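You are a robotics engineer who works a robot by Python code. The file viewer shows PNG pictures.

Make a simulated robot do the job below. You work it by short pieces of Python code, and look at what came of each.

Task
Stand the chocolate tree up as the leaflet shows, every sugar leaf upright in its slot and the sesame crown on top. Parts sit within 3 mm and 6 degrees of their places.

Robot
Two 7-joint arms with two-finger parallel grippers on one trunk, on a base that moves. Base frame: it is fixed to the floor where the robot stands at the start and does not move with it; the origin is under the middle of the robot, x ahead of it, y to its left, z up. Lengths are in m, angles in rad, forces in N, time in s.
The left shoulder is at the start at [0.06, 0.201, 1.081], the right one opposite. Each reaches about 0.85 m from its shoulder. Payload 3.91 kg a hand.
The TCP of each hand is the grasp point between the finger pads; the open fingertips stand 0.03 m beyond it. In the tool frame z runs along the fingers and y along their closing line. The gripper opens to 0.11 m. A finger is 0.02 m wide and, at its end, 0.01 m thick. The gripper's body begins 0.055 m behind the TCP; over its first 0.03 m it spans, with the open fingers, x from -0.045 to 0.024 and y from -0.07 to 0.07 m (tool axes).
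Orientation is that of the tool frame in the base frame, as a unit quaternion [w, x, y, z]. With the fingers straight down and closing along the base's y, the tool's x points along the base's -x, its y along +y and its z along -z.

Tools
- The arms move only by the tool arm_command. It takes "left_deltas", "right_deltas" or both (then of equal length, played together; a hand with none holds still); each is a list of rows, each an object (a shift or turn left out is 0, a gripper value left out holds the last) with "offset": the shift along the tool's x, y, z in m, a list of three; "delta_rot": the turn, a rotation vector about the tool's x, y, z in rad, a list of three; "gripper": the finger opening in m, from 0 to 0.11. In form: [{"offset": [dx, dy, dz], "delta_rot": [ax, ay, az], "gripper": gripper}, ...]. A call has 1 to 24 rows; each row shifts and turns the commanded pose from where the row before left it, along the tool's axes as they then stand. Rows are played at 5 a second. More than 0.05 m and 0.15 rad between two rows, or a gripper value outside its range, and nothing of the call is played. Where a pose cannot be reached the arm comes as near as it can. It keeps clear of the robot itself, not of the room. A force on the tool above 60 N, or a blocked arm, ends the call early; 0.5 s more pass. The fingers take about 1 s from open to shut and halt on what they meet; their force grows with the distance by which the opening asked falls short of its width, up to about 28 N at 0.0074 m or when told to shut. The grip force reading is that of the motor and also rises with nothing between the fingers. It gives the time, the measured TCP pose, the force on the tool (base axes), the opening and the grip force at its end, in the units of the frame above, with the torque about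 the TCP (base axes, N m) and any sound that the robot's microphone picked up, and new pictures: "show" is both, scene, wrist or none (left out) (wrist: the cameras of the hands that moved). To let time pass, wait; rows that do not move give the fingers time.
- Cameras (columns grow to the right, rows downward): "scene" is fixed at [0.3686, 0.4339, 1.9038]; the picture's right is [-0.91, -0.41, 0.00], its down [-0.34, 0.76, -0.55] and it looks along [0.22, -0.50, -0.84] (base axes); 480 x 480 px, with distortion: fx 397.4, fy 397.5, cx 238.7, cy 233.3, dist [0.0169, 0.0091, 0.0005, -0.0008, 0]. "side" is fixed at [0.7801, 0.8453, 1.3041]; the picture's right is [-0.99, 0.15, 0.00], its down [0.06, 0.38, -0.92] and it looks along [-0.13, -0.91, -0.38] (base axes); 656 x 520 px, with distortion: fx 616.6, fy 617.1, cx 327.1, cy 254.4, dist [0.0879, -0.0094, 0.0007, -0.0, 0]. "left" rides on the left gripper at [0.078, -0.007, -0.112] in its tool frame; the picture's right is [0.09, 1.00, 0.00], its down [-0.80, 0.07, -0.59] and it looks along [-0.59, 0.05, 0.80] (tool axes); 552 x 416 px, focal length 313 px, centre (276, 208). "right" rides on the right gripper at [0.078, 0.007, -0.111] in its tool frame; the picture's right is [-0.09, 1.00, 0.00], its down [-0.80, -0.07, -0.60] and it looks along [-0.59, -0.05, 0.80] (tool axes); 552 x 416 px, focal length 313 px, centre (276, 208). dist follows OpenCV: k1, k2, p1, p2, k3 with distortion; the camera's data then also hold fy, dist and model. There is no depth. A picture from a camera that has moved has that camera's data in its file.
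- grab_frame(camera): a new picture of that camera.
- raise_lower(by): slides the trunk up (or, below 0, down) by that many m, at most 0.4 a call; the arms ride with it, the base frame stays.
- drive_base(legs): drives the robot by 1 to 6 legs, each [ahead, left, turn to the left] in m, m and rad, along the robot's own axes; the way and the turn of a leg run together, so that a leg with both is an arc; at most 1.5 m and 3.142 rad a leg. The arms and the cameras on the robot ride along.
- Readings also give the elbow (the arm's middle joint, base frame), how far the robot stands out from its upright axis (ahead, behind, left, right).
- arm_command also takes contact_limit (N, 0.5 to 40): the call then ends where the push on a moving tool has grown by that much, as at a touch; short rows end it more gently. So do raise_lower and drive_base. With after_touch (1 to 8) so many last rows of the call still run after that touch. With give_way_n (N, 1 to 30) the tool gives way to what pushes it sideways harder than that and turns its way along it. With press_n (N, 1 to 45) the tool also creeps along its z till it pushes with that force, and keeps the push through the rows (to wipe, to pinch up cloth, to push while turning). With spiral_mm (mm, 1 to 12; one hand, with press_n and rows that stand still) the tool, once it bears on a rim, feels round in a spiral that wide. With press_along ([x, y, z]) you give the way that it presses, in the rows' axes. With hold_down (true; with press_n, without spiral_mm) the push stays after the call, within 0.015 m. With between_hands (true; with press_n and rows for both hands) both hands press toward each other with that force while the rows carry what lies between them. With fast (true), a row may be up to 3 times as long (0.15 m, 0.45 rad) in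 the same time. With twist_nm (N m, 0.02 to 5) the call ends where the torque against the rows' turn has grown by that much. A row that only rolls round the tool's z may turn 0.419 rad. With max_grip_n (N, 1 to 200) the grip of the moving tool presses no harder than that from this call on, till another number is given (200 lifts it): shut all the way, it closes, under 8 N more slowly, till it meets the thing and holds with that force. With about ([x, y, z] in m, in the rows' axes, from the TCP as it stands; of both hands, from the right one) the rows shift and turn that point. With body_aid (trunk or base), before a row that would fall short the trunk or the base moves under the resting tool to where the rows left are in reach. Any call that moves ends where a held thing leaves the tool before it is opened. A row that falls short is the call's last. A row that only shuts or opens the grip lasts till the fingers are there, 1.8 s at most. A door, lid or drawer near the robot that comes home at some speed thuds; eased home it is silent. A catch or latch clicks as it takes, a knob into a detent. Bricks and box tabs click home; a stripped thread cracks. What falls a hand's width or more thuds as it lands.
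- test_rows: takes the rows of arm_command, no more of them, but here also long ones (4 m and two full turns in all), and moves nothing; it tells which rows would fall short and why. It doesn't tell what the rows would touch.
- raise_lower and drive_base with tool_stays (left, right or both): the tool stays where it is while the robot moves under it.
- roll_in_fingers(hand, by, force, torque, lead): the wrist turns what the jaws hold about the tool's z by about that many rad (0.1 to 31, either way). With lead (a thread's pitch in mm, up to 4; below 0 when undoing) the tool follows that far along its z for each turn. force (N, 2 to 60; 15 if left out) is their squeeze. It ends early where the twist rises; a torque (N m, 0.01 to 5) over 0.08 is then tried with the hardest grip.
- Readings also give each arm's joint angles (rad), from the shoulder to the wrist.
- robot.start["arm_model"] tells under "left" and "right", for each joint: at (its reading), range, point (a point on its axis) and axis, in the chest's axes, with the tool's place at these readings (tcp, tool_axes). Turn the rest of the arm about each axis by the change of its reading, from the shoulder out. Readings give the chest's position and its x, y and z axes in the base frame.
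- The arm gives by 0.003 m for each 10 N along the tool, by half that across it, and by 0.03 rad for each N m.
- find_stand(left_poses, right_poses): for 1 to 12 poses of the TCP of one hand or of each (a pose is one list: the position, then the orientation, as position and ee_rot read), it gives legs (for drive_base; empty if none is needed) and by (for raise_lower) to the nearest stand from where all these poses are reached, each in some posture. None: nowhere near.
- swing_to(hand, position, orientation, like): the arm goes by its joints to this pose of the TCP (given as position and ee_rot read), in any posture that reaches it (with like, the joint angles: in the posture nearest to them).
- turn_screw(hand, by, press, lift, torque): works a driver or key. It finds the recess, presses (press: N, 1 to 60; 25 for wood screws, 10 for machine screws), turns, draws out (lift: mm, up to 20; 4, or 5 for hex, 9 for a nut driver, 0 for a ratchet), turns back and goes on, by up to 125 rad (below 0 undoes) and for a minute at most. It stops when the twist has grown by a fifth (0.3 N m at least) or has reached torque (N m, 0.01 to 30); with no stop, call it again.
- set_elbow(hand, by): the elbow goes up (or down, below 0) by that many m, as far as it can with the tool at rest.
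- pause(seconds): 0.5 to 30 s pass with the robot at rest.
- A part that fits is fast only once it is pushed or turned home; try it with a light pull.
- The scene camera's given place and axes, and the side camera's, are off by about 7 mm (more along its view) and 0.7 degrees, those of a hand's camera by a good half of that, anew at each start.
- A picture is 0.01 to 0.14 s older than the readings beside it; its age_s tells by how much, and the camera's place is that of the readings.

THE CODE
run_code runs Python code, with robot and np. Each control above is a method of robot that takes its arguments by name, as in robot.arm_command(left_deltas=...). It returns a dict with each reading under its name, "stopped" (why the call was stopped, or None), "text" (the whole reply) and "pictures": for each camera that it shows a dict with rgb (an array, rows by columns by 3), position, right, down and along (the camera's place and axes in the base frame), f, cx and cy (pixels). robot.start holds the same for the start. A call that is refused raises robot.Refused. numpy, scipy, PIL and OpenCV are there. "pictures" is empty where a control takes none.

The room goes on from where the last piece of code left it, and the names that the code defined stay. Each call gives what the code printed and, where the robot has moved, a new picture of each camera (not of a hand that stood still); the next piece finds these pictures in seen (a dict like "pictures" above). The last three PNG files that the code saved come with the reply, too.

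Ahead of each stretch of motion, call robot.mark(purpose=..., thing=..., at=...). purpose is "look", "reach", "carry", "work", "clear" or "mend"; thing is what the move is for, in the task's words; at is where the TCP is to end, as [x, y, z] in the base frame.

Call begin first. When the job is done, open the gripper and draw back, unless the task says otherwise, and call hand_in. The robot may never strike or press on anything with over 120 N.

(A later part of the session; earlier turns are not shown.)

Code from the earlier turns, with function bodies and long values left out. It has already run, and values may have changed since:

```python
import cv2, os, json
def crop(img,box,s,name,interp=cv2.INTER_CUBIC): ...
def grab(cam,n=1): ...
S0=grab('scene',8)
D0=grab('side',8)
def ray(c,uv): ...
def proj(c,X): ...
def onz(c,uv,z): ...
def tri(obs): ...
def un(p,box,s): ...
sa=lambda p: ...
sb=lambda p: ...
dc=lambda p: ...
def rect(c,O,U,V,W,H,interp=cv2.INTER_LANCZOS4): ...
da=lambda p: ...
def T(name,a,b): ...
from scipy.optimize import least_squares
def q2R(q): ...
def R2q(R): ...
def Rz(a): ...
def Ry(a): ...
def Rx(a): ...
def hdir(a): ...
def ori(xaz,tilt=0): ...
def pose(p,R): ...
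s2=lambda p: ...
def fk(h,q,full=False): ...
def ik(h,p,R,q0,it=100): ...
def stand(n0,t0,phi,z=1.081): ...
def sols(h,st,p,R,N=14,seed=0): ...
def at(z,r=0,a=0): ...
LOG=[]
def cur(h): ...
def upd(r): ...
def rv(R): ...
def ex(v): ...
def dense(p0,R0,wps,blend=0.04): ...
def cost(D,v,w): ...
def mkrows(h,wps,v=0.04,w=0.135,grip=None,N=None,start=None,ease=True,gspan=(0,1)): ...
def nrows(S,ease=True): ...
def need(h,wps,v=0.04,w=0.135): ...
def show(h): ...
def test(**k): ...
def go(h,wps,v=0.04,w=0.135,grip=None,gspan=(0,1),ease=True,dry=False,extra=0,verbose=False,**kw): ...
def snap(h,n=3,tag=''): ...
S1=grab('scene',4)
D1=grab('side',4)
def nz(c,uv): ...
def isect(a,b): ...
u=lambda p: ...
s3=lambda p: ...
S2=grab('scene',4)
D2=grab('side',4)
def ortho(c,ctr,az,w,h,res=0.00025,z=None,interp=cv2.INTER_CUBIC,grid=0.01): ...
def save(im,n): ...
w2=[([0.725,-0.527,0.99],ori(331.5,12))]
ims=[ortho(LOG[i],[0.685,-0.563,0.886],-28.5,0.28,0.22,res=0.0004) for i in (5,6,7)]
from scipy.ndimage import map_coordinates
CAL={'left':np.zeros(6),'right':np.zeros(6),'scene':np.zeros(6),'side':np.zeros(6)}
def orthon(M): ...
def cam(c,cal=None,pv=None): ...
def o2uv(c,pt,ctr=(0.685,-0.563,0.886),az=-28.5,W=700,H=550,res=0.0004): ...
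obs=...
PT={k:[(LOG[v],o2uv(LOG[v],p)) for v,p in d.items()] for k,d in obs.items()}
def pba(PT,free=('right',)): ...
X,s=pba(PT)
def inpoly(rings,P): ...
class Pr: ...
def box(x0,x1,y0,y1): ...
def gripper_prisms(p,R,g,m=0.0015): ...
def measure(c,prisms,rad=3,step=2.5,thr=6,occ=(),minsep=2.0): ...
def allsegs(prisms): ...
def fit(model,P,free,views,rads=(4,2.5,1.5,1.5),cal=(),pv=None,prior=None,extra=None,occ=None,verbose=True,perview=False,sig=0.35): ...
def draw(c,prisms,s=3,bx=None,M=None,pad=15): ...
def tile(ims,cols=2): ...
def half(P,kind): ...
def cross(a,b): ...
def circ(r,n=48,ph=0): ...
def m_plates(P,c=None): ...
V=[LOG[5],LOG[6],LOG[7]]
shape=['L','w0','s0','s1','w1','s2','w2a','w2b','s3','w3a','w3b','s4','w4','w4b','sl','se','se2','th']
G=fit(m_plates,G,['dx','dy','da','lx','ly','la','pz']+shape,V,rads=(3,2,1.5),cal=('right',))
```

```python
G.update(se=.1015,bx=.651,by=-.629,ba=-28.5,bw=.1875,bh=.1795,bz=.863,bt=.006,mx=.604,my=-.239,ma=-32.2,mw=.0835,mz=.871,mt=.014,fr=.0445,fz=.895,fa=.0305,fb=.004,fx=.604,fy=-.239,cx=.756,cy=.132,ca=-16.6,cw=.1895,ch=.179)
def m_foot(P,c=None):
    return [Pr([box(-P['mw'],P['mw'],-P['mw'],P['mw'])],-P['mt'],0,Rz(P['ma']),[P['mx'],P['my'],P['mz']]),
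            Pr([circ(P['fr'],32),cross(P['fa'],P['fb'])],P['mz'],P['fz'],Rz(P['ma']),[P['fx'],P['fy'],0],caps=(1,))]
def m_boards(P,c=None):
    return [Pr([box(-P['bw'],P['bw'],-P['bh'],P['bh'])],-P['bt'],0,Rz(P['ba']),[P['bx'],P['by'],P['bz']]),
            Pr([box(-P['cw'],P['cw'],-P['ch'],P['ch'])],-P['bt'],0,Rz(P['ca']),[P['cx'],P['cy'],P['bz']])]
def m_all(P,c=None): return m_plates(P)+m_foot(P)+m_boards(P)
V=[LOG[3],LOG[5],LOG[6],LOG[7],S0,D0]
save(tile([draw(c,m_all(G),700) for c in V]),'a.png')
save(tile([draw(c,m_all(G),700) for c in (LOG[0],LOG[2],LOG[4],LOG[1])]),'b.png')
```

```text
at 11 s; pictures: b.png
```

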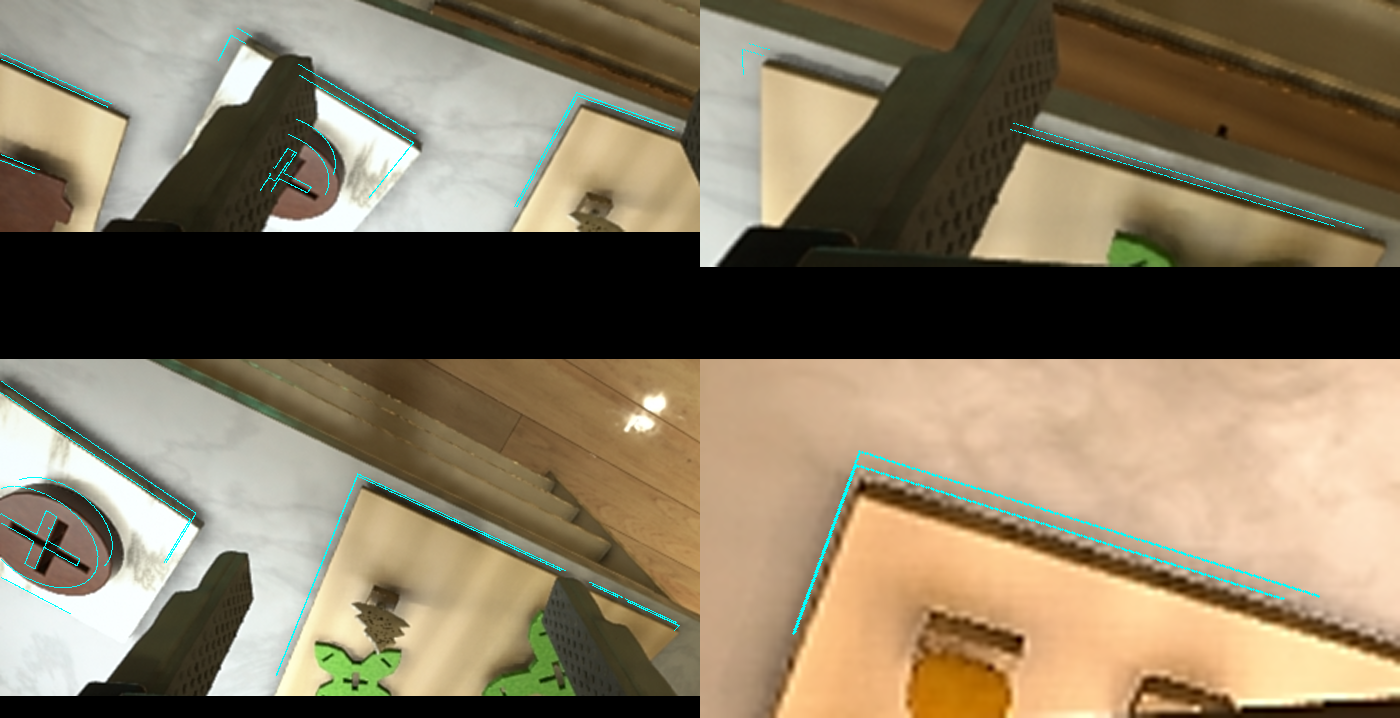

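```python
l4=lambda p:un(p,(0,80),3.4)
PT['bc2']+=[(S0,sb((397,626))),(D0,dc((803,417))),(LOG[0],u((185,471)))]
PT['bc1']=[(S0,sb((66,316))),(D0,dc((34,325)))]
PT['bc3']=[(S0,sb((773,388))),(D0,dc((1025,201))),(LOG[1],(204,222))]
PT['m1']+=[(S0,sb((461,801))),(D0,dc((1067,483))),(LOG[0],u((356,364)))]
PT['m3']+=[(S0,sb((236,927))),(D0,dc((908,641))),(LOG[0],u((609,520))),(LOG[4],l4((473,169)))]
PT['m4']=[(S0,sb((89,739))),(D0,dc((485,567))),(LOG[4],l4((299,443)))]
PT['foot']=[(S0,sb((274,742))),(D0,dc((783,463))),(LOG[4],l4((122,216)))]
PT['L1']=[(S0,sa((1001,413))),(D0,da((1233,170))),(LOG[0],u((841,455))),(LOG[2],u((175,462))),(LOG[4],l4((863,72))),(LOG[3],(359,223.5))]
PT['L2']=[(S0,sa((525,938))),(D0,da((1214,714))),(LOG[0],u((1302,617))),(LOG[2],u((775,635))),(LOG[4],(473.5,202.5))]
PT['smc']=[(S0,sa((653,286))),(D0,da((770,197))),(LOG[4],l4((846,533)))]
PT['sm2']=[(S0,sa((726,261))),(D0,da((833,161))),(LOG[4],l4((780,475)))]
PT['sm3']=[(S0,sa((678,353))),(D0,da((853,225))),(LOG[4],l4((919,486)))]
PT['mid1']=[(S0,sa((539,538))),(D0,da((862,357))),(LOG[4],l4((1197,556)))]
PT['cab']=[(LOG[0],u((1053,290))),(LOG[2],u((825,288))),(S1,s3((243,1020))),(LOG[4],l4((1308,34)))]
PT['fl1']=[(LOG[0],u((1002,203))),(LOG[2],u((757,196))),(S1,s3((405,945)))]
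PT['fl2']=[(LOG[0],u((847,126))),(LOG[2],u((582,117)))]
PT['fl3']=[(LOG[0],u((891,22))),(LOG[2],u((610,4)))]
PT['d_slot']+=[(S0,sb((292,409))),(D0,dc((470,285)))]
X,s=pba(PT,('right','left','scene','side'))
for k in X: print(k,X[k],[(c.get('id',c['hand']),np.round(proj(cam(c),X[k])[0]-uv,1).tolist()) for c,uv in PT[k]])
```

```text
rms 0.37035873920039164
right [4.3539 2.3933 1.5836] [0.5881 0.6631 0.0897]
left [-3.6066 -4.2382 -6.4964] [ 0.1451  0.0246 -0.1764]
scene [-3.7864  4.0483  7.945 ] [ 0.1362  0.0216 -0.2491]
side [0.0803 7.2838 2.0346] [ 0.2134 -0.1184 -0.3307]
d_sh_t [ 0.6879 -0.4576  0.8853] [(5, [0.5, -0.0]), (6, [-0.5, -0.4]), (7, [0.1, 0.3])]
d_sh_b [ 0.6501 -0.5276  0.8866] [(5, [0.1, -0.4]), (6, [-0.4, -0.3]), (7, [-0.3, 0.4])]
d_s2_b [ 0.7139 -0.546   0.8874] [(5, [-0.1, 0.1]), (6, [0.1, 0.0]), (7, [0.0, -0.0])]
d_s2_t [ 0.7386 -0.5002  0.8865] [(6, [0.0, 0.1]), (7, [0.1, -0.1])]
d_s3_b [ 0.7708 -0.5681  0.8874] [(5, [0.0, 0.1]), (6, [0.0, -0.0])]
d_slot [ 0.7079 -0.5135  0.887 ] [(6, [0.3, -0.2]), (7, [-0.2, -0.0]), ('scene', [-0.3, -0.1]), ('side', [-0.3, -0.3])]
l_slot [ 0.6628 -0.6033  0.8888] [(5, [0.4, -0.1]), (6, [-0.2, 0.2]), (7, [0.4, -0.1])]
l_sh_t [ 0.6401 -0.547   0.8888] [(5, [-0.0, -0.1]), (6, [-0.0, 0.0])]
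l_sh_b [ 0.6036 -0.6173  0.8871] [(5, [-0.2, -0.1]), (7, [-0.2, 0.0])]
l_s2_t [ 0.6915 -0.5894  0.8869] [(5, [0.3, 0.0]), (6, [-0.2, -0.1]), (7, [0.1, 0.1])]
l_s2_b [ 0.6671 -0.6358  0.8871] [(5, [-0.0, -0.0]), (7, [-0.0, 0.0])]
d_tab [ 0.6211 -0.4674  0.8867] [(5, [0.4, -0.2]), (6, [-0.6, 0.2]), (7, [0.5, -0.0])]
bc2 [ 0.5753 -0.3807  0.8616] [(3, [-0.5, -0.3]), (5, [0.6, 0.6]), (6, [-0.1, -0.2]), (7, [0.1, 0.1]), ('scene', [-0.0, 0.5]), ('side', [-0.4, 0.4]), (0, [-0.1, -0.1])]
m1 [ 0.4882 -0.2601  0.873 ] [(3, [0.1, 2.3]), (5, [-0.3, -0.2]), ('scene', [-0.0, 0.2]), ('side', [0.5, -0.0]), (0, [-0.4, -0.7])]
m2 [ 0.632  -0.3543  0.8673] [(3, [-0.0, -0.3]), (5, [-0.0, 0.3])]
m3 [ 0.5801 -0.122   0.8717] [(3, [-0.2, -0.1]), (5, [0.2, -0.6]), ('scene', [-0.1, -0.2]), ('side', [-0.2, -1.0]), (0, [-0.2, -0.8]), (4, [0.8, 0.6])]
bc1 [ 0.9059 -0.5563  0.8611] [('scene', [-0.2, -0.2]), ('side', [0.1, 0.1])]
bc3 [ 0.4057 -0.6907  0.8673] [('scene', [-0.0, 0.8]), ('side', [0.1, -0.0]), (1, [-0.2, 0.3])]
m4 [ 0.7211 -0.2129  0.869 ] [('scene', [-0.2, -0.8]), ('side', [-0.1, -0.2]), (4, [0.3, -0.3])]
foot [ 0.6054 -0.2396  0.8941] [('scene', [0.1, 0.1]), ('side', [0.1, 0.1]), (4, [-0.1, 0.1])]
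L1 [0.5265 0.0155 0.8635] [('scene', [-0.2, -0.0]), ('side', [-0.4, 0.1]), (0, [0.1, -0.4]), (2, [-0.7, -0.6]), (4, [0.3, 0.8]), (3, [0.2, -0.0])]
L2 [0.627  0.358  0.8618] [('scene', [-0.4, 0.3]), ('side', [-0.1, -0.1]), (0, [-0.2, -0.4]), (2, [-0.2, 0.7]), (4, [0.3, -0.6])]
smc [0.7374 0.0298 0.8714] [('scene', [0.1, 0.1]), ('side', [0.2, 0.2]), (4, [-0.2, 0.3])]
sm2 [ 0.7071 -0.0025  0.871 ] [('scene', [0.1, -0.1]), ('side', [0.0, 0.1]), (4, [0.0, 0.1])]
sm3 [0.7043 0.06   0.8714] [('scene', [0.2, -0.2]), ('side', [0.1, 0.2]), (4, [-0.0, 0.3])]
mid1 [0.714  0.1893 0.8871] [('scene', [0.2, 0.1]), ('side', [0.2, 0.2]), (4, [-0.2, 0.4])]
cab [ 0.6884  0.4976 -0.0138] [(0, [-0.4, -0.6]), (2, [0.7, -0.1]), ('scene', [0.1, -0.6]), (4, [0.3, 0.6])]
fl1 [ 0.5642  0.3732 -0.003 ] [(0, [-0.2, -0.2]), (2, [0.2, 0.8]), ('scene', [0.6, 0.2])]
fl2 [0.4805 0.1211 0.0056] [(0, [0.0, -0.2]), (2, [-0.0, 0.2])]
fl3 [0.3499 0.157  0.001 ] [(0, [0.0, -1.0]), (2, [-0.0, 1.0])]
at 11 s; pictures: none, as the robot has not moved
```

```python
for i in (2,4,3,5): print(i,LOG[i]['position'],LOG[i]['along'],LOG[i]['right'],LOG[i]['tcp'])
for a,b in ((2,3),(4,5)): print(np.linalg.norm(LOG[a]['position']-LOG[b]['position']),np.linalg.norm(LOG[a]['tcp']-LOG[b]['tcp']))
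G.update(dx=.6207,dy=-.4670,lx=.573,ly=-.555,pz=.887,bx=.6555,by=-.6235,bz=.862,mx=.605,my=-.238,mz=.870,fx=.6054,fy=-.2396,fz=.894,cx=.758,cy=.133)
V=[LOG[i] for i in (0,2,4,1,3,5,6,7)]+[S0,D0]
pose_=['dx','dy','da','lx','ly','la','pz','bx','by','ba','bw','bh','bz','mx','my','ma','mw','mz','fx','fy','fz','cx','cy','ca','cw','ch']
import time; t0=time.time()
G=fit(m_all,G,pose_,V,rads=(4,3),cal=('right','left','scene','side')); print(time.time()-t0)
save(tile([draw(c,m_all(G),500) for c in V[2:]+V[:1]],3),'a.png')
```

```text
2 [0.2819 0.2939 1.2433] [ 0.5902  0.0538 -0.8055] [-0.0889  0.996   0.0014] [0.3594 0.3014 1.1325]
4 [0.4104 0.0288 1.2433] [ 0.5862  0.0878 -0.8054] [-0.1452  0.9895  0.0022] [0.4879 0.0398 1.1326]
3 [ 0.3294 -0.257   1.241 ] [ 0.5186  0.2956 -0.8023] [-0.5015  0.8652 -0.0054] [ 0.3978 -0.2177  1.13  ]
5 [ 0.4905 -0.5188  1.2423] [ 0.5003  0.3259 -0.8021] [-0.5501  0.8352 -0.0037] [ 0.5564 -0.4759  1.1313]
0.5529487770128441 0.5205243702267935
0.553428197691444 0.5202311313252985
dx=0.6213(0.0003) dy=-0.4666(0.0003) da=-28.1534(0.0958) lx=0.5737(0.0003) ly=-0.5549(0.0003) la=-28.1872(0.1050) pz=0.8895(0.0015) bx=0.6579(0.0010) by=-0.6266(0.0008) ba=-28.2724(0.0687) bw=0.1873(0.0011) bh=0.1787(0.0005) bz=0.8668(0.0016) mx=0.6076(0.0004) my=-0.2380(0.0003) ma=-33.0092(0.1645) mw=0.0846(0.0002) mz=0.8738(0.0016) fx=0.6060(0.0007) fy=-0.2358(0.0008) fz=0.9001(0.0017) cx=0.7611(0.0012) cy=0.1325(0.0009) ca=-16.5433(0.1361) cw=0.1879(0.0009) ch=0.1790(0.0007)
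right mm [ 4.67 -0.64 -0.05] deg [-0.24   0.445  0.122] sd [0.49 0.97 1.19] [0.087 0.068 0.046]
left mm [-1.2  -2.63 -2.83] deg [ 0.02  -0.391 -0.308] sd [1.69 2.04 1.74] [0.194 0.191 0.126]
scene mm [-0.69  1.62  3.82] deg [ 0.129 -0.176  0.153] sd [5.5  4.88 3.41] [0.217 0.251 0.188]
side mm [-3.96  3.34  3.67] deg [0.174 0.006 0.165] sd [2.58 2.29 4.09] [0.093 0.134 0.102]
  view 0 206 med 0.44 
  view 2 58 med 0.31 
  view 4 371 med 0.22 
  view 1 23 med 0.82 
  view 3 414 med 0.26 
  view 5 602 med 0.42 
  view 6 934 med 0.22 
  view 7 894 med 0.29 
  view scene 551 med 0.22 
  view side 968 med 0.32 
5.679399490356445
at 11 s; pictures: a.png
```

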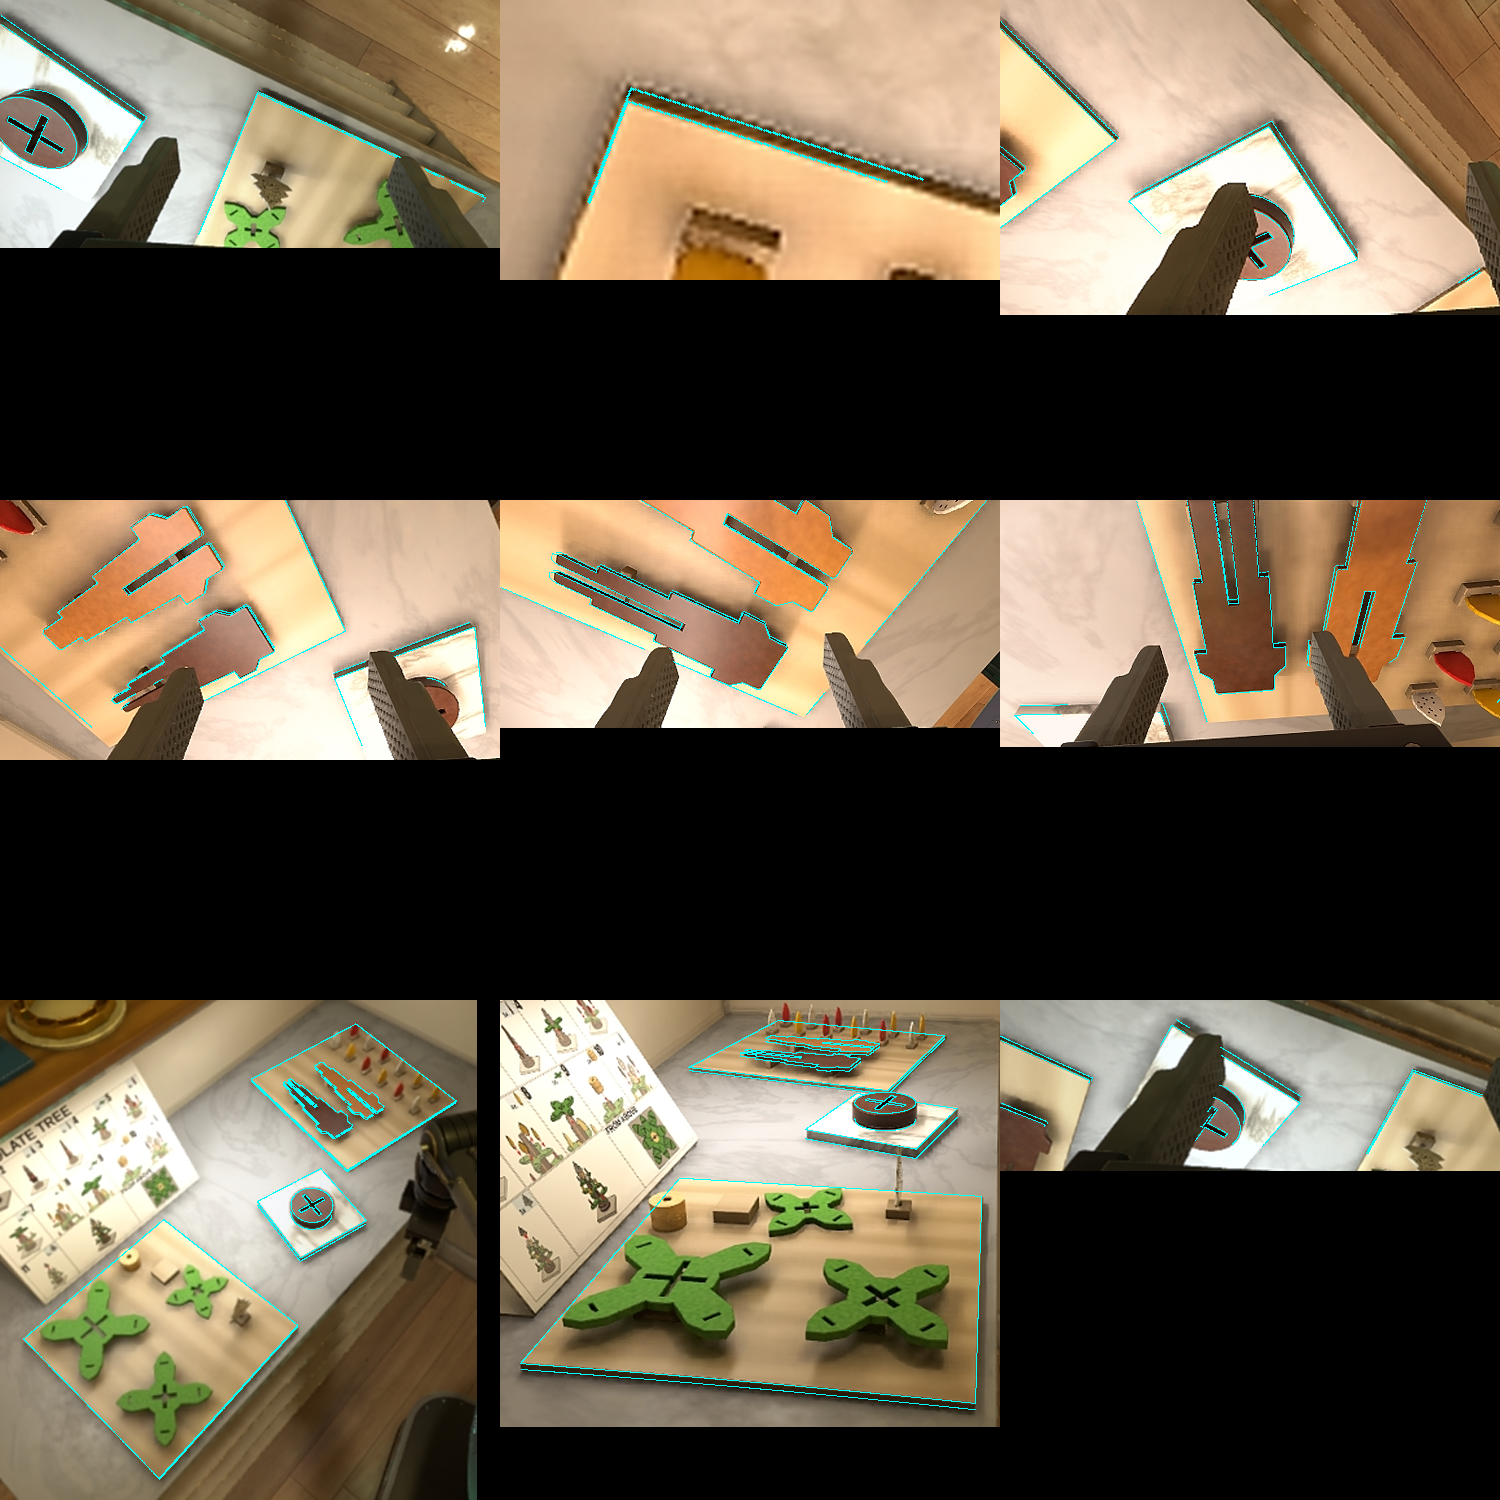

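```python
allfree=pose_+shape+['fr','fa','fb','mt','bt']
t0=time.time()
G=fit(m_all,G,allfree,V,rads=(3,2,1.5),cal=('right','left','scene','side')); print(time.time()-t0)
G0=dict(G); CAL0={k:v.copy() for k,v in CAL.items()}
G=fit(m_all,G,allfree,V,rads=(2,1.5),cal=('right','left','scene','side'),pv=(.0007,.0012)); print(time.time()-t0)
```

```text
dx=0.6216(0.0002) dy=-0.4664(0.0002) da=-28.1806(0.0469) lx=0.5742(0.0002) ly=-0.5544(0.0002) la=-28.1936(0.0497) pz=0.8893(0.0010) bx=0.6579(0.0005) by=-0.6267(0.0004) ba=-28.3351(0.0293) bw=0.1870(0.0006) bh=0.1788(0.0003) bz=0.8669(0.0010) mx=0.6080(0.0002) my=-0.2379(0.0001) ma=-33.0400(0.0736) mw=0.0845(0.0001) mz=0.8735(0.0010) fx=0.6077(0.0003) fy=-0.2375(0.0004) fz=0.8980(0.0011) cx=0.7620(0.0007) cy=0.1320(0.0005) ca=-16.6563(0.0664) cw=0.1874(0.0005) ch=0.1784(0.0004) L=0.2136(0.0004) w0=0.0294(0.0001) s0=0.0210(0.0005) s1=0.0323(0.0005) w1=0.0396(0.0001) s2=0.0549(0.0002) w2a=0.0287(0.0001) w2b=0.0267(0.0001) s3=0.1196(0.0003) w3a=0.0198(0.0001) w3b=0.0184(0.0001) s4=0.1798(0.0004) w4=0.0125(0.0002) w4b=0.0124(0.0002) sl=0.0039(0.0000) se=0.0992(0.0003) se2=0.1012(0.0003) th=0.0056(0.0001) fr=0.0463(0.0002) fa=0.0313(0.0004) fb=0.0041(0.0001) mt=0.0143(0.0002) bt=0.0081(0.0001)
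right mm [ 4.46 -0.64  1.14] deg [-0.251  0.429  0.163] sd [0.28 0.62 0.8 ] [0.043 0.036 0.022]
left mm [ 0.56 -0.5  -2.03] deg [ 0.272 -0.579 -0.318] sd [1.06 1.33 1.07] [0.12  0.121 0.064]
scene mm [-3.7   4.37  6.6 ] deg [ 0.264 -0.07   0.191] sd [3.58 2.87 2.12] [0.127 0.165 0.106]
side mm [-5.18  3.97  6.77] deg [0.188 0.014 0.214] sd [1.37 1.33 2.47] [0.049 0.069 0.043]
  view 0 171 med 0.21 
  view 2 41 med 0.28 
  view 4 348 med 0.22 
  view 1 33 med 0.14 
  view 3 431 med 0.18 
  view 5 585 med 0.35 
  view 6 897 med 0.18 
  view 7 817 med 0.24 
  view scene 537 med 0.17 
  view side 986 med 0.17 
12.203300476074219
dx=0.6228(0.0006) dy=-0.4661(0.0005) da=-28.4291(0.1091) lx=0.5754(0.0007) ly=-0.5535(0.0006) la=-28.4114(0.1107) pz=0.8908(0.0026) bx=0.6595(0.0008) by=-0.6282(0.0007) ba=-28.4305(0.1019) bw=0.1886(0.0005) bh=0.1793(0.0005) bz=0.8680(0.0026) mx=0.6092(0.0006) my=-0.2382(0.0005) ma=-33.2744(0.1191) mw=0.0844(0.0002) mz=0.8749(0.0026) fx=0.6091(0.0007) fy=-0.2382(0.0006) fz=0.8993(0.0026) cx=0.7637(0.0011) cy=0.1321(0.0011) ca=-16.5736(0.1054) cw=0.1874(0.0006) ch=0.1785(0.0005) L=0.2104(0.0006) w0=0.0293(0.0001) s0=0.0208(0.0005) s1=0.0319(0.0005) w1=0.0392(0.0001) s2=0.0534(0.0003) w2a=0.0286(0.0001) w2b=0.0264(0.0001) s3=0.1180(0.0004) w3a=0.0196(0.0001) w3b=0.0183(0.0001) s4=0.1787(0.0006) w4=0.0124(0.0002) w4b=0.0124(0.0002) sl=0.0038(0.0000) se=0.0978(0.0004) se2=0.1005(0.0004) th=0.0056(0.0001) fr=0.0464(0.0002) fa=0.0313(0.0004) fb=0.0041(0.0001) mt=0.0144(0.0002) bt=0.0081(0.0001)
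right mm [4.19 0.29 2.07] deg [-0.265  0.352  0.33 ] sd [0.73 1.78 1.93] [0.066 0.082 0.084]
left mm [-1.96 -2.31 -5.37] deg [-0.25  -0.304 -0.133] sd [1.52 2.26 2.05] [0.201 0.155 0.102]
scene mm [-4.21  4.59  5.03] deg [ 0.347 -0.117  0.144] sd [3.92 3.05 3.06] [0.126 0.171 0.128]
side mm [-6.18  3.65  5.92] deg [ 0.237 -0.034  0.185] sd [2.27 2.46 3.14] [0.049 0.099 0.054]
  view 0 227 med 0.19 (array([-0.44, -0.02,  0.02]), array([-0.03 ,  0.026,  0.055]))
  view 2 62 med 0.17 (array([-0.58, -0.12, -0.29]), array([ 0.023,  0.03 , -0.049]))
  view 4 367 med 0.14 (array([0.86, 0.12, 0.36]), array([ 0.003, -0.066, -0.008]))
  view 1 32 med 0.04 (array([ 0.04, -0.13,  0.08]), array([-0.008, -0.005, -0.004]))
  view 3 428 med 0.14 (array([ 0.39, -0.1 ,  0.73]), array([-0.015, -0.036, -0.006]))
  view 5 637 med 0.14 (array([-0.65,  0.68, -0.65]), array([0.01 , 0.028, 0.022]))
  view 6 909 med 0.15 (array([ 0.65, -0.33,  0.01]), array([ 0.044,  0.048, -0.07 ]))
  view 7 819 med 0.21 (array([-0.34, -0.09, -0.16]), array([ 0.002, -0.058,  0.049]))
  view scene 530 med 0.17 (array([ 0.,  0., -0.]), array([-0., -0., -0.]))
  view side 980 med 0.19 (array([ 0., -0., -0.]), array([-0., -0., -0.]))
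26.863520860671997
at 11 s; pictures: none, as the robot has not moved
```

```python
def toolcam(c,cal=None):
    """camera in the tool frame (mean mount)"""
    h=c['hand']; vs=[v for v in LOG if v['hand']==h]
    Rm=orthon(np.mean([v['R'].T@np.stack([v['right'],v['down'],v['along']],1) for v in vs],0)); pm=np.mean([v['R'].T@(v['position']-v['tcp']) for v in vs],0)
    d=dict(c); d.pop('_R',None); d.update(position=pm,right=Rm[:,0],down=Rm[:,1],along=Rm[:,2],tcp=np.zeros(3),R=np.eye(3),pv=None); return d
def m_fing(P,c):
    g=c['g']; Rm=np.array([[1,0,0],[0,0,-1],[0,1,0.]])  # local x=tool x, local y=tool z, local z=-tool y
    return [Pr([box(-P['gw'],P['gw'],-.04,P['gz'])],-g/2-.008,-g/2,Rm,[0,0,0],caps=(1,)),Pr([box(-P['gw'],P['gw'],-.04,P['gz'])],g/2,g/2+.008,Rm,[0,0,0],caps=(0,))]
G.update(gw=.01,gz=.03)
def drawf(c,bx,s):
    tc=cam(toolcam(c)); im=cv2.resize(c['rgb'][bx[1]:bx[3],bx[0]:bx[2]],None,fx=s,fy=s,interpolation=cv2.INTER_CUBIC)
    im=(255*(im/255.)**0.6).astype(np.uint8)
    for sg in (1,-1):
        y=sg*c['g']/2; pts=np.array([[.01,y,-.04],[.01,y,.03],[-.01,y,.03],[-.01,y,-.04]])
        for a,b in zip(pts[:-1],pts[1:]):
            for p in (proj(tc,a+(b-a)*np.linspace(0,1,25)[:,None])-bx[:2]+.5)*s-.5: cv2.circle(im,(int(round(p[0])),int(round(p[1]))),1,(0,255,255),-1)
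    return im
save(tile([drawf(LOG[3],(120,140,220,240),7),drawf(LOG[3],(325,130,425,230),7),drawf(LOG[1],(85,140,185,240),7),drawf(LOG[1],(360,130,460,230),7)]),'a.png')
save(tile([drawf(LOG[4],(100,135,200,235),7),drawf(LOG[2],(360,150,460,250),7)]),'b.png')
```

```text
at 11 s; pictures: a.png, b.png
```

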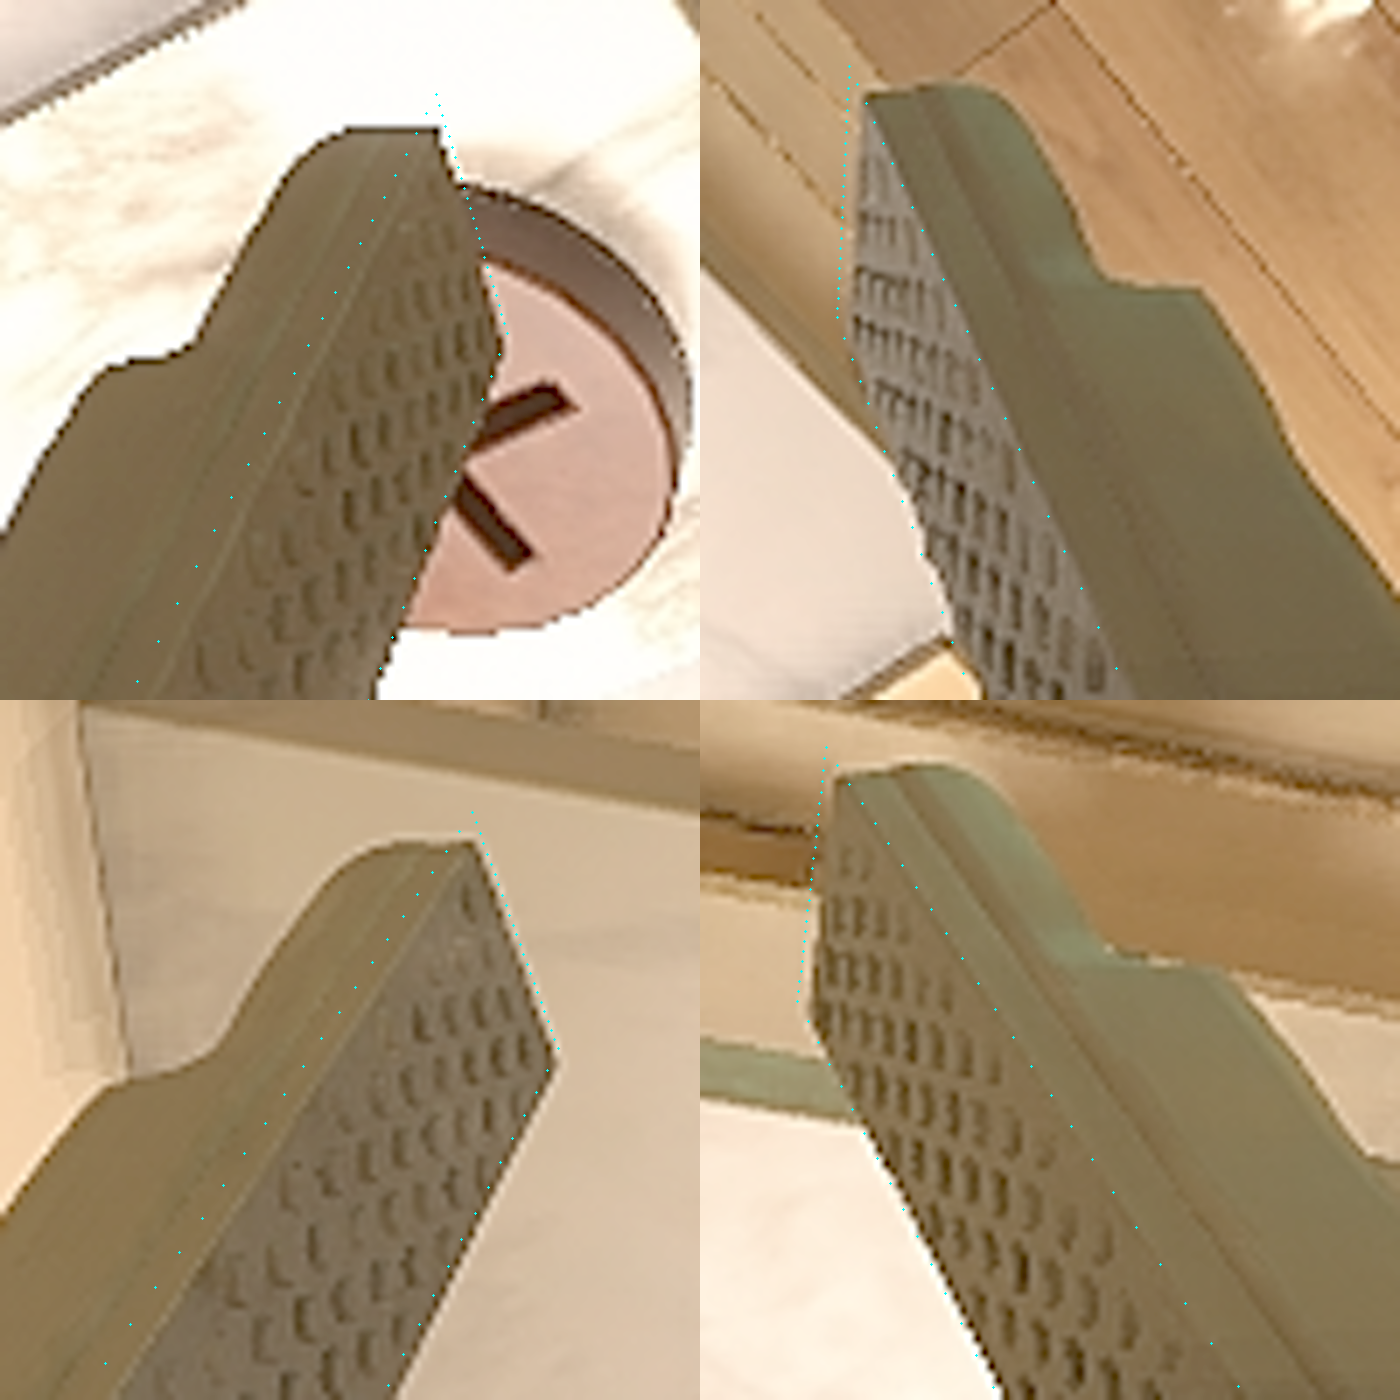

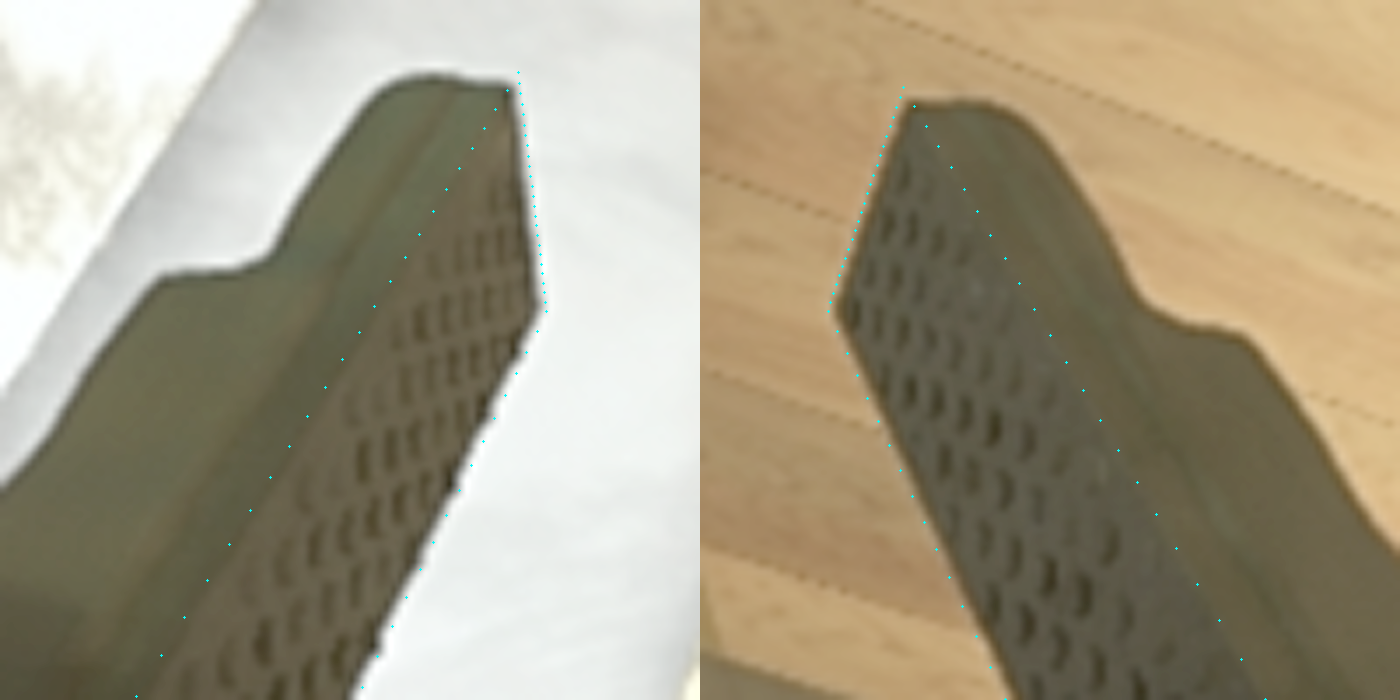

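```python
FP=[]
for c,bx,sg,a,b in ((LOG[3],(120,140),-1,(439,128),(503,352)),(LOG[3],(325,130),1,(164,93),(149,348)),(LOG[1],(85,140),-1,(474,141),(557,366)),(LOG[1],(360,130),1,(135,76),(110,320)),(LOG[4],(100,135),-1,(513,85),(540,313)),(LOG[2],(360,150),1,(206,101),(134,312))):
    tc=toolcam(c); FP+=[(tc,sg,1,un(a,bx,7)),(tc,sg,-1,un(b,bx,7))]
G.update(gw=.0095,gz=.03,gy=0.)
def fing_res(Q,cl,pvs=None):
    return np.concatenate([(proj(cam(tc,cl.get(tc['hand'])),[sx*Q['gw'],sg*(tc['g']/2+Q['gy']),Q['gz']])[0]-uv)/.35 for tc,sg,sx,uv in FP])
gprior={'gz':(.03,.0004),'gy':(0,.0003)}
G['L']=.2125
G=fit(m_all,G,allfree+['gw','gz','gy'],V,rads=(2,1.5),cal=('right','left','scene','side'),pv=(.0006,.001),extra=fing_res,prior=gprior)
print(np.round(fing_res(G,CAL)*.35,2))
save(tile([draw(c,m_plates(G),900,M=None) for c in (LOG[6],LOG[7])],2),'a.png')
```

```text
dx=0.6228(0.0003) dy=-0.4666(0.0004) da=-28.3746(0.0721) lx=0.5753(0.0004) ly=-0.5542(0.0004) la=-28.3521(0.0727) pz=0.8884(0.0007) bx=0.6598(0.0005) by=-0.6286(0.0005) ba=-28.3695(0.0618) bw=0.1889(0.0003) bh=0.1793(0.0004) bz=0.8658(0.0007) mx=0.6090(0.0004) my=-0.2385(0.0003) ma=-33.2323(0.0839) mw=0.0845(0.0001) mz=0.8726(0.0007) fx=0.6087(0.0005) fy=-0.2387(0.0005) fz=0.8970(0.0007) cx=0.7633(0.0009) cy=0.1323(0.0007) ca=-16.5316(0.0735) cw=0.1877(0.0005) ch=0.1787(0.0004) L=0.2109(0.0005) w0=0.0293(0.0001) s0=0.0209(0.0005) s1=0.0320(0.0005) w1=0.0393(0.0001) s2=0.0536(0.0003) w2a=0.0286(0.0001) w2b=0.0265(0.0001) s3=0.1184(0.0003) w3a=0.0197(0.0001) w3b=0.0184(0.0001) s4=0.1791(0.0005) w4=0.0124(0.0002) w4b=0.0124(0.0002) sl=0.0038(0.0000) se=0.0981(0.0003) se2=0.1009(0.0004) th=0.0057(0.0001) fr=0.0465(0.0002) fa=0.0314(0.0004) fb=0.0041(0.0001) mt=0.0144(0.0002) bt=0.0081(0.0001) gw=0.0096(0.0001) gz=0.0300(0.0004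) gy=0.0002(0.0002)
right mm [ 3.64 -1.65  2.92] deg [-0.277  0.398  0.291] sd [0.18 0.29 0.69] [0.054 0.056 0.045]
left mm [-2.07 -2.43 -4.67] deg [-0.076 -0.26  -0.123] sd [0.32 0.42 0.69] [0.114 0.095 0.055]
scene mm [-2.5   5.49  5.71] deg [ 0.336 -0.182  0.116] sd [3.56 2.79 2.16] [0.122 0.159 0.11 ]
side mm [-4.9   5.23  5.48] deg [ 0.215 -0.089  0.174] sd [1.56 1.18 2.5 ] [0.048 0.069 0.045]
  view 0 221 med 0.19 (array([-0.34, -0.09,  0.11]), array([-0.032,  0.015,  0.037]))
  view 2 61 med 0.17 (array([-0.65,  0.05, -0.47]), array([ 0.025,  0.041, -0.031]))
  view 4 361 med 0.15 (array([0.77, 0.07, 0.21]), array([ 0.002, -0.055, -0.004]))
  view 1 54 med 0.05 (array([ 0.29, -0.25,  0.32]), array([-0.015, -0.026, -0.007]))
  view 3 452 med 0.14 (array([0.45, 0.17, 0.67]), array([ 0.003, -0.034, -0.003]))
  view 5 645 med 0.15 (array([-0.38,  0.91, -0.59]), array([0.01 , 0.013, 0.013]))
  view 6 916 med 0.15 (array([ 0.36, -0.13,  0.06]), array([ 0.037,  0.057, -0.067]))
  view 7 922 med 0.21 (array([-0.53, -0.72, -0.22]), array([-0.013, -0.079,  0.054]))
  view scene 530 med 0.17 (array([ 0.,  0., -0.]), array([-0., -0.,  0.]))
  view side 980 med 0.19 (array([ 0., -0., -0.]), array([-0., -0.,  0.]))
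[-0.14 -0.54  0.46  0.15 -0.44  0.57 -0.13 -1.42 -0.16  0.12 -0.22  0.36  0.5   0.33 -0.05  0.25 -0.02 -0.18  0.07  0.17  0.05 -0.28 -0.11  0.37]
at 11 s; pictures: a.png
```

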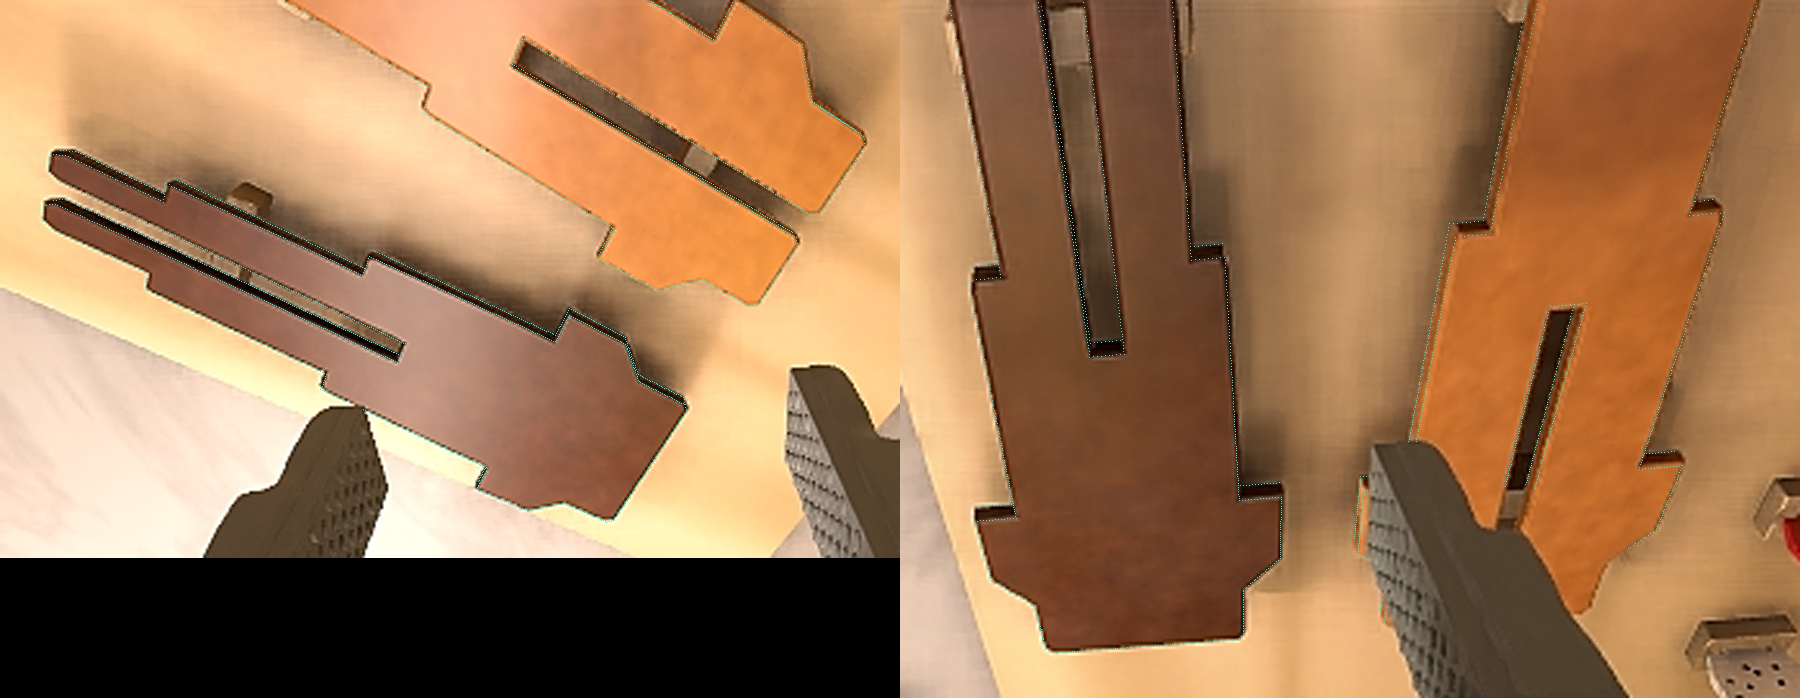

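```python
Rg=ori(G['da'],20)
cp=np.array([G['dx'],G['dy'],G['pz']-.003])+hdir(G['da'])*.088
pg=cp-0.017*Rg[:,2]; print(pg)
robot.mark(purpose='reach',thing='dark trunk half',at=pg.tolist())
go('right',[(pg-0.04*Rg[:,2],Rg,0.02),(pg,Rg)],v=0.022,grip=0.074)
c=snap('right',4,'d3')
Q=fit(m_plates,G,['dx','dy','da','pz'],[c],rads=(4,2.5,1.5))
save(draw(c,m_plates(Q),1000),'a.png')
```

```text
[ 0.7053 -0.5112  0.9013]
right t 12.4 p [ 0.705 -0.51   0.902] err mm [-0.3  1.2  0.7] deg [-0.16 -0.01  0.18] F [0.2, -0.5, -0.6] M [-0.01, 0.04, 0.01] g 0.0742 0.1 q [ 0.36  0.99  0.41  1.12 -0.52  1.41 -2.44] el [0.4906, -0.6188, 1.222] stop None
snap 8 right d3 cam in tool [  78.55    6.1  -110.57]
dx=0.6217(0.0001) dy=-0.4653(0.0001) da=-28.4186(0.0399) pz=0.8882(0.0000)
  view 8 720 med 0.27
at 12 s; pictures: scene, right, side, a.png
```

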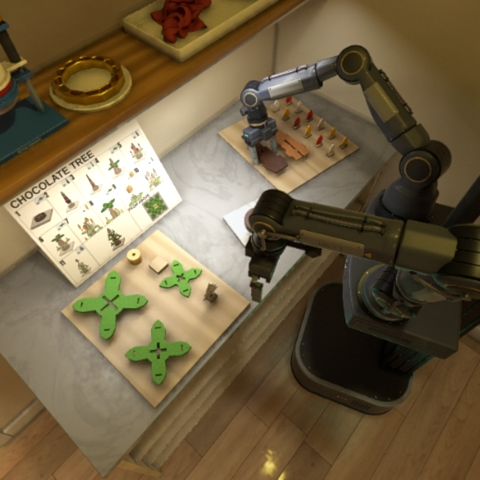

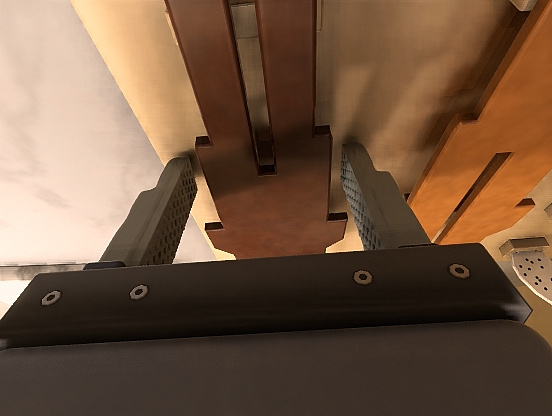

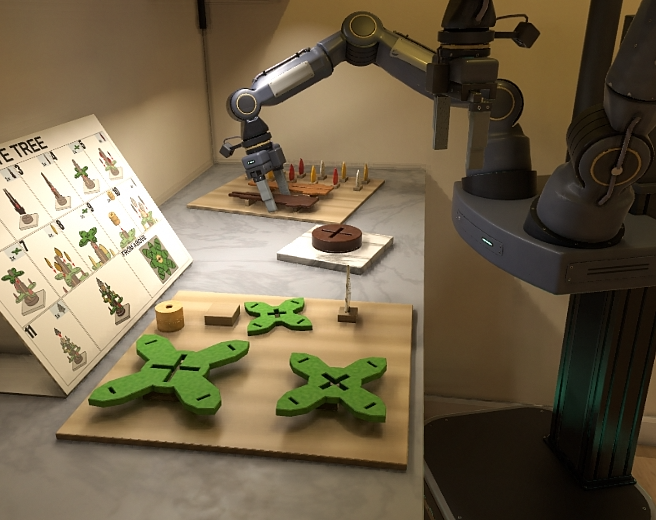

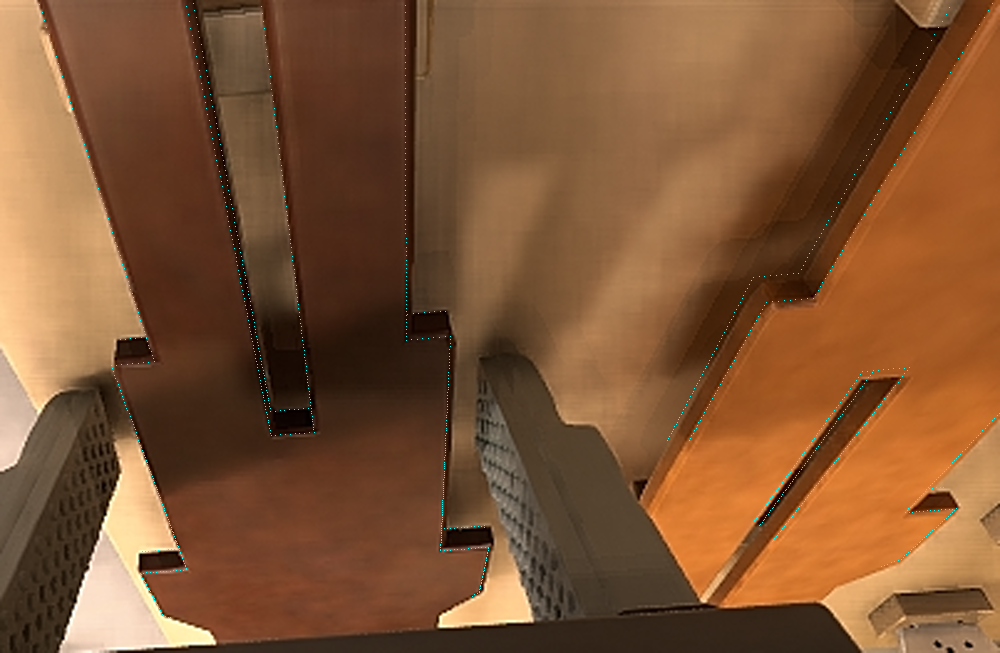

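```python
def grip(h,g,n=1,**kw):
    r=upd(robot.arm_command(**{h+'_deltas':[{'gripper':g}]+[{}]*(n-1)},**kw)); show(h)
    if r['stopped'] or 'sound' in r['text']: print(r['text'])
    return r
r=grip('right',0.0,max_grip_n=20); print(r['text'])
c=snap('right',4,'d4')
V.append(LOG[8])
G=fit(m_all,G,allfree+['gw','gz','gy'],V,rads=(3,2,1.5),cal=('right','left','scene','side'),pv=(.0006,.001),extra=fing_res,prior=gprior)
```

```text
right t 13.6 p [ 0.7045 -0.511   0.9009] err mm [-0.8  0.2 -0.4] deg [-0.08  0.21  0.3 ] F [0.9, -0.8, 2.4] M [0.03, 0.0, 0.04] g 0.0545 17.7 q [ 0.36  0.99  0.41  1.11 -0.52  1.42 -2.45] el [0.4906, -0.6159, 1.22] stop None
time_s: 13.6
left_position: [0.4875, 0.0402, 1.1327]
left_ee_rot: [0.0, -0.029, 1.0, 0.0]
left_ft_force: [-0.5, -0.8, -0.7]
left_mean force: [0.21, -0.18, -0.13]
left_moment: [0.0, -0.01, 0.02]
left_grip_width: 0.1098
left_grasp_force: 0.2
left_joint angles: [-0.318, -0.026, -0.325, 1.796, -0.367, 1.381, 0.065]
left_elbow: [0.1799, 0.0438, 1.3964]
right_position: [0.7045, -0.511, 0.9009]
right_ee_rot: [-0.041, 0.955, -0.239, -0.17]
right_ft_force: [0.9, -0.8, 2.4]
right_mean force: [0.01, -0.3, 0.93]
right_moment: [0.03, 0.0, 0.04]
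right_grip_width: 0.0545
right_grasp_force: 17.7
right_joint angles: [0.36, 0.99, 0.407, 1.112, -0.522, 1.419, -2.449]
right_elbow: [0.4906, -0.6159, 1.22]
right joints allow a turn about the tool's z of: [6.109, -0.698]
trunk travel left (down, up): [-0.525, 0.065]
robot x, y, heading: [0.1442, -0.2796, 0.058]
stands out: [0.666, 0.287, 0.382, 0.434]
chest position: [0.1467, -0.2803, 1.0801]
chest axes: [[0.9983, 0.0575, -0.0019], [-0.0575, 0.9983, 0.0], [0.0019, 0.0001, 1.0]]
snap 9 right d4 cam in tool [  78.41    5.82 -112.47]
dx=0.6225(0.0003) dy=-0.4665(0.0003) da=-28.4341(0.0656) lx=0.5752(0.0003) ly=-0.5538(0.0004) la=-28.4457(0.0715) pz=0.8885(0.0006) bx=0.6596(0.0005) by=-0.6285(0.0005) ba=-28.3914(0.0600) bw=0.1888(0.0003) bh=0.1792(0.0004) bz=0.8663(0.0006) mx=0.6090(0.0004) my=-0.2385(0.0003) ma=-33.2585(0.0831) mw=0.0845(0.0001) mz=0.8731(0.0006) fx=0.6088(0.0005) fy=-0.2388(0.0005) fz=0.8975(0.0007) cx=0.7635(0.0008) cy=0.1321(0.0007) ca=-16.5589(0.0723) cw=0.1877(0.0005) ch=0.1787(0.0004) L=0.2110(0.0005) w0=0.0295(0.0001) s0=0.0213(0.0005) s1=0.0317(0.0005) w1=0.0396(0.0001) s2=0.0547(0.0002) w2a=0.0290(0.0001) w2b=0.0267(0.0001) s3=0.1192(0.0003) w3a=0.0200(0.0001) w3b=0.0188(0.0001) s4=0.1789(0.0005) w4=0.0127(0.0002) w4b=0.0127(0.0002) sl=0.0033(0.0000) se=0.0980(0.0003) se2=0.1000(0.0003) th=0.0043(0.0001) fr=0.0465(0.0002) fa=0.0314(0.0004) fb=0.0041(0.0001) mt=0.0144(0.0002) bt=0.0081(0.0001) gw=0.0096(0.0001) gz=0.0299(0.0004) gy=0.0002(0.0002)
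right mm [ 3.52 -1.77  2.82] deg [-0.328  0.437  0.309] sd [0.17 0.27 0.65] [0.046 0.053 0.042]
left mm [-1.94 -2.6  -4.77] deg [-0.143 -0.301 -0.125] sd [0.32 0.41 0.65] [0.112 0.093 0.055]
scene mm [-2.72  5.07  5.54] deg [ 0.335 -0.172  0.14 ] sd [3.57 2.77 2.15] [0.121 0.159 0.11 ]
side mm [-5.52  4.77  5.6 ] deg [ 0.218 -0.06   0.183] sd [1.54 1.15 2.48] [0.048 0.069 0.045]
  view 0 212 med 0.18 (array([-0.41, -0.03,  0.09]), array([-0.029,  0.016,  0.033]))
  view 2 60 med 0.18 (array([-0.6 ,  0.03, -0.42]), array([ 0.023,  0.037, -0.031]))
  view 4 361 med 0.14 (array([0.79, 0.02, 0.22]), array([ 0.002, -0.053, -0.003]))
  view 1 53 med 0.05 (array([ 0.27, -0.28,  0.31]), array([-0.016, -0.025, -0.008]))
  view 3 450 med 0.13 (array([ 0.48, -0.05,  0.88]), array([-0.019, -0.042, -0.007]))
  view 5 624 med 0.17 (array([-0.51,  0.75, -0.35]), array([-0.006,  0.008, -0.018]))
  view 6 803 med 0.15 (array([ 0.39,  0.34, -0.21]), array([ 0.029,  0.08 , -0.084]))
  view 7 887 med 0.14 (array([-0.44, -0.51, -0.13]), array([-0.021, -0.047,  0.066]))
  view scene 532 med 0.17 (array([ 0.,  0., -0.]), array([-0., -0., -0.]))
  view side 987 med 0.19 (array([ 0., -0., -0.]), array([-0., -0., -0.]))
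  view 8 783 med 0.19 (array([-0.  , -0.26, -0.32]), array([ 0.015, -0.013,  0.036]))
at 14 s; pictures: scene, right, side
```

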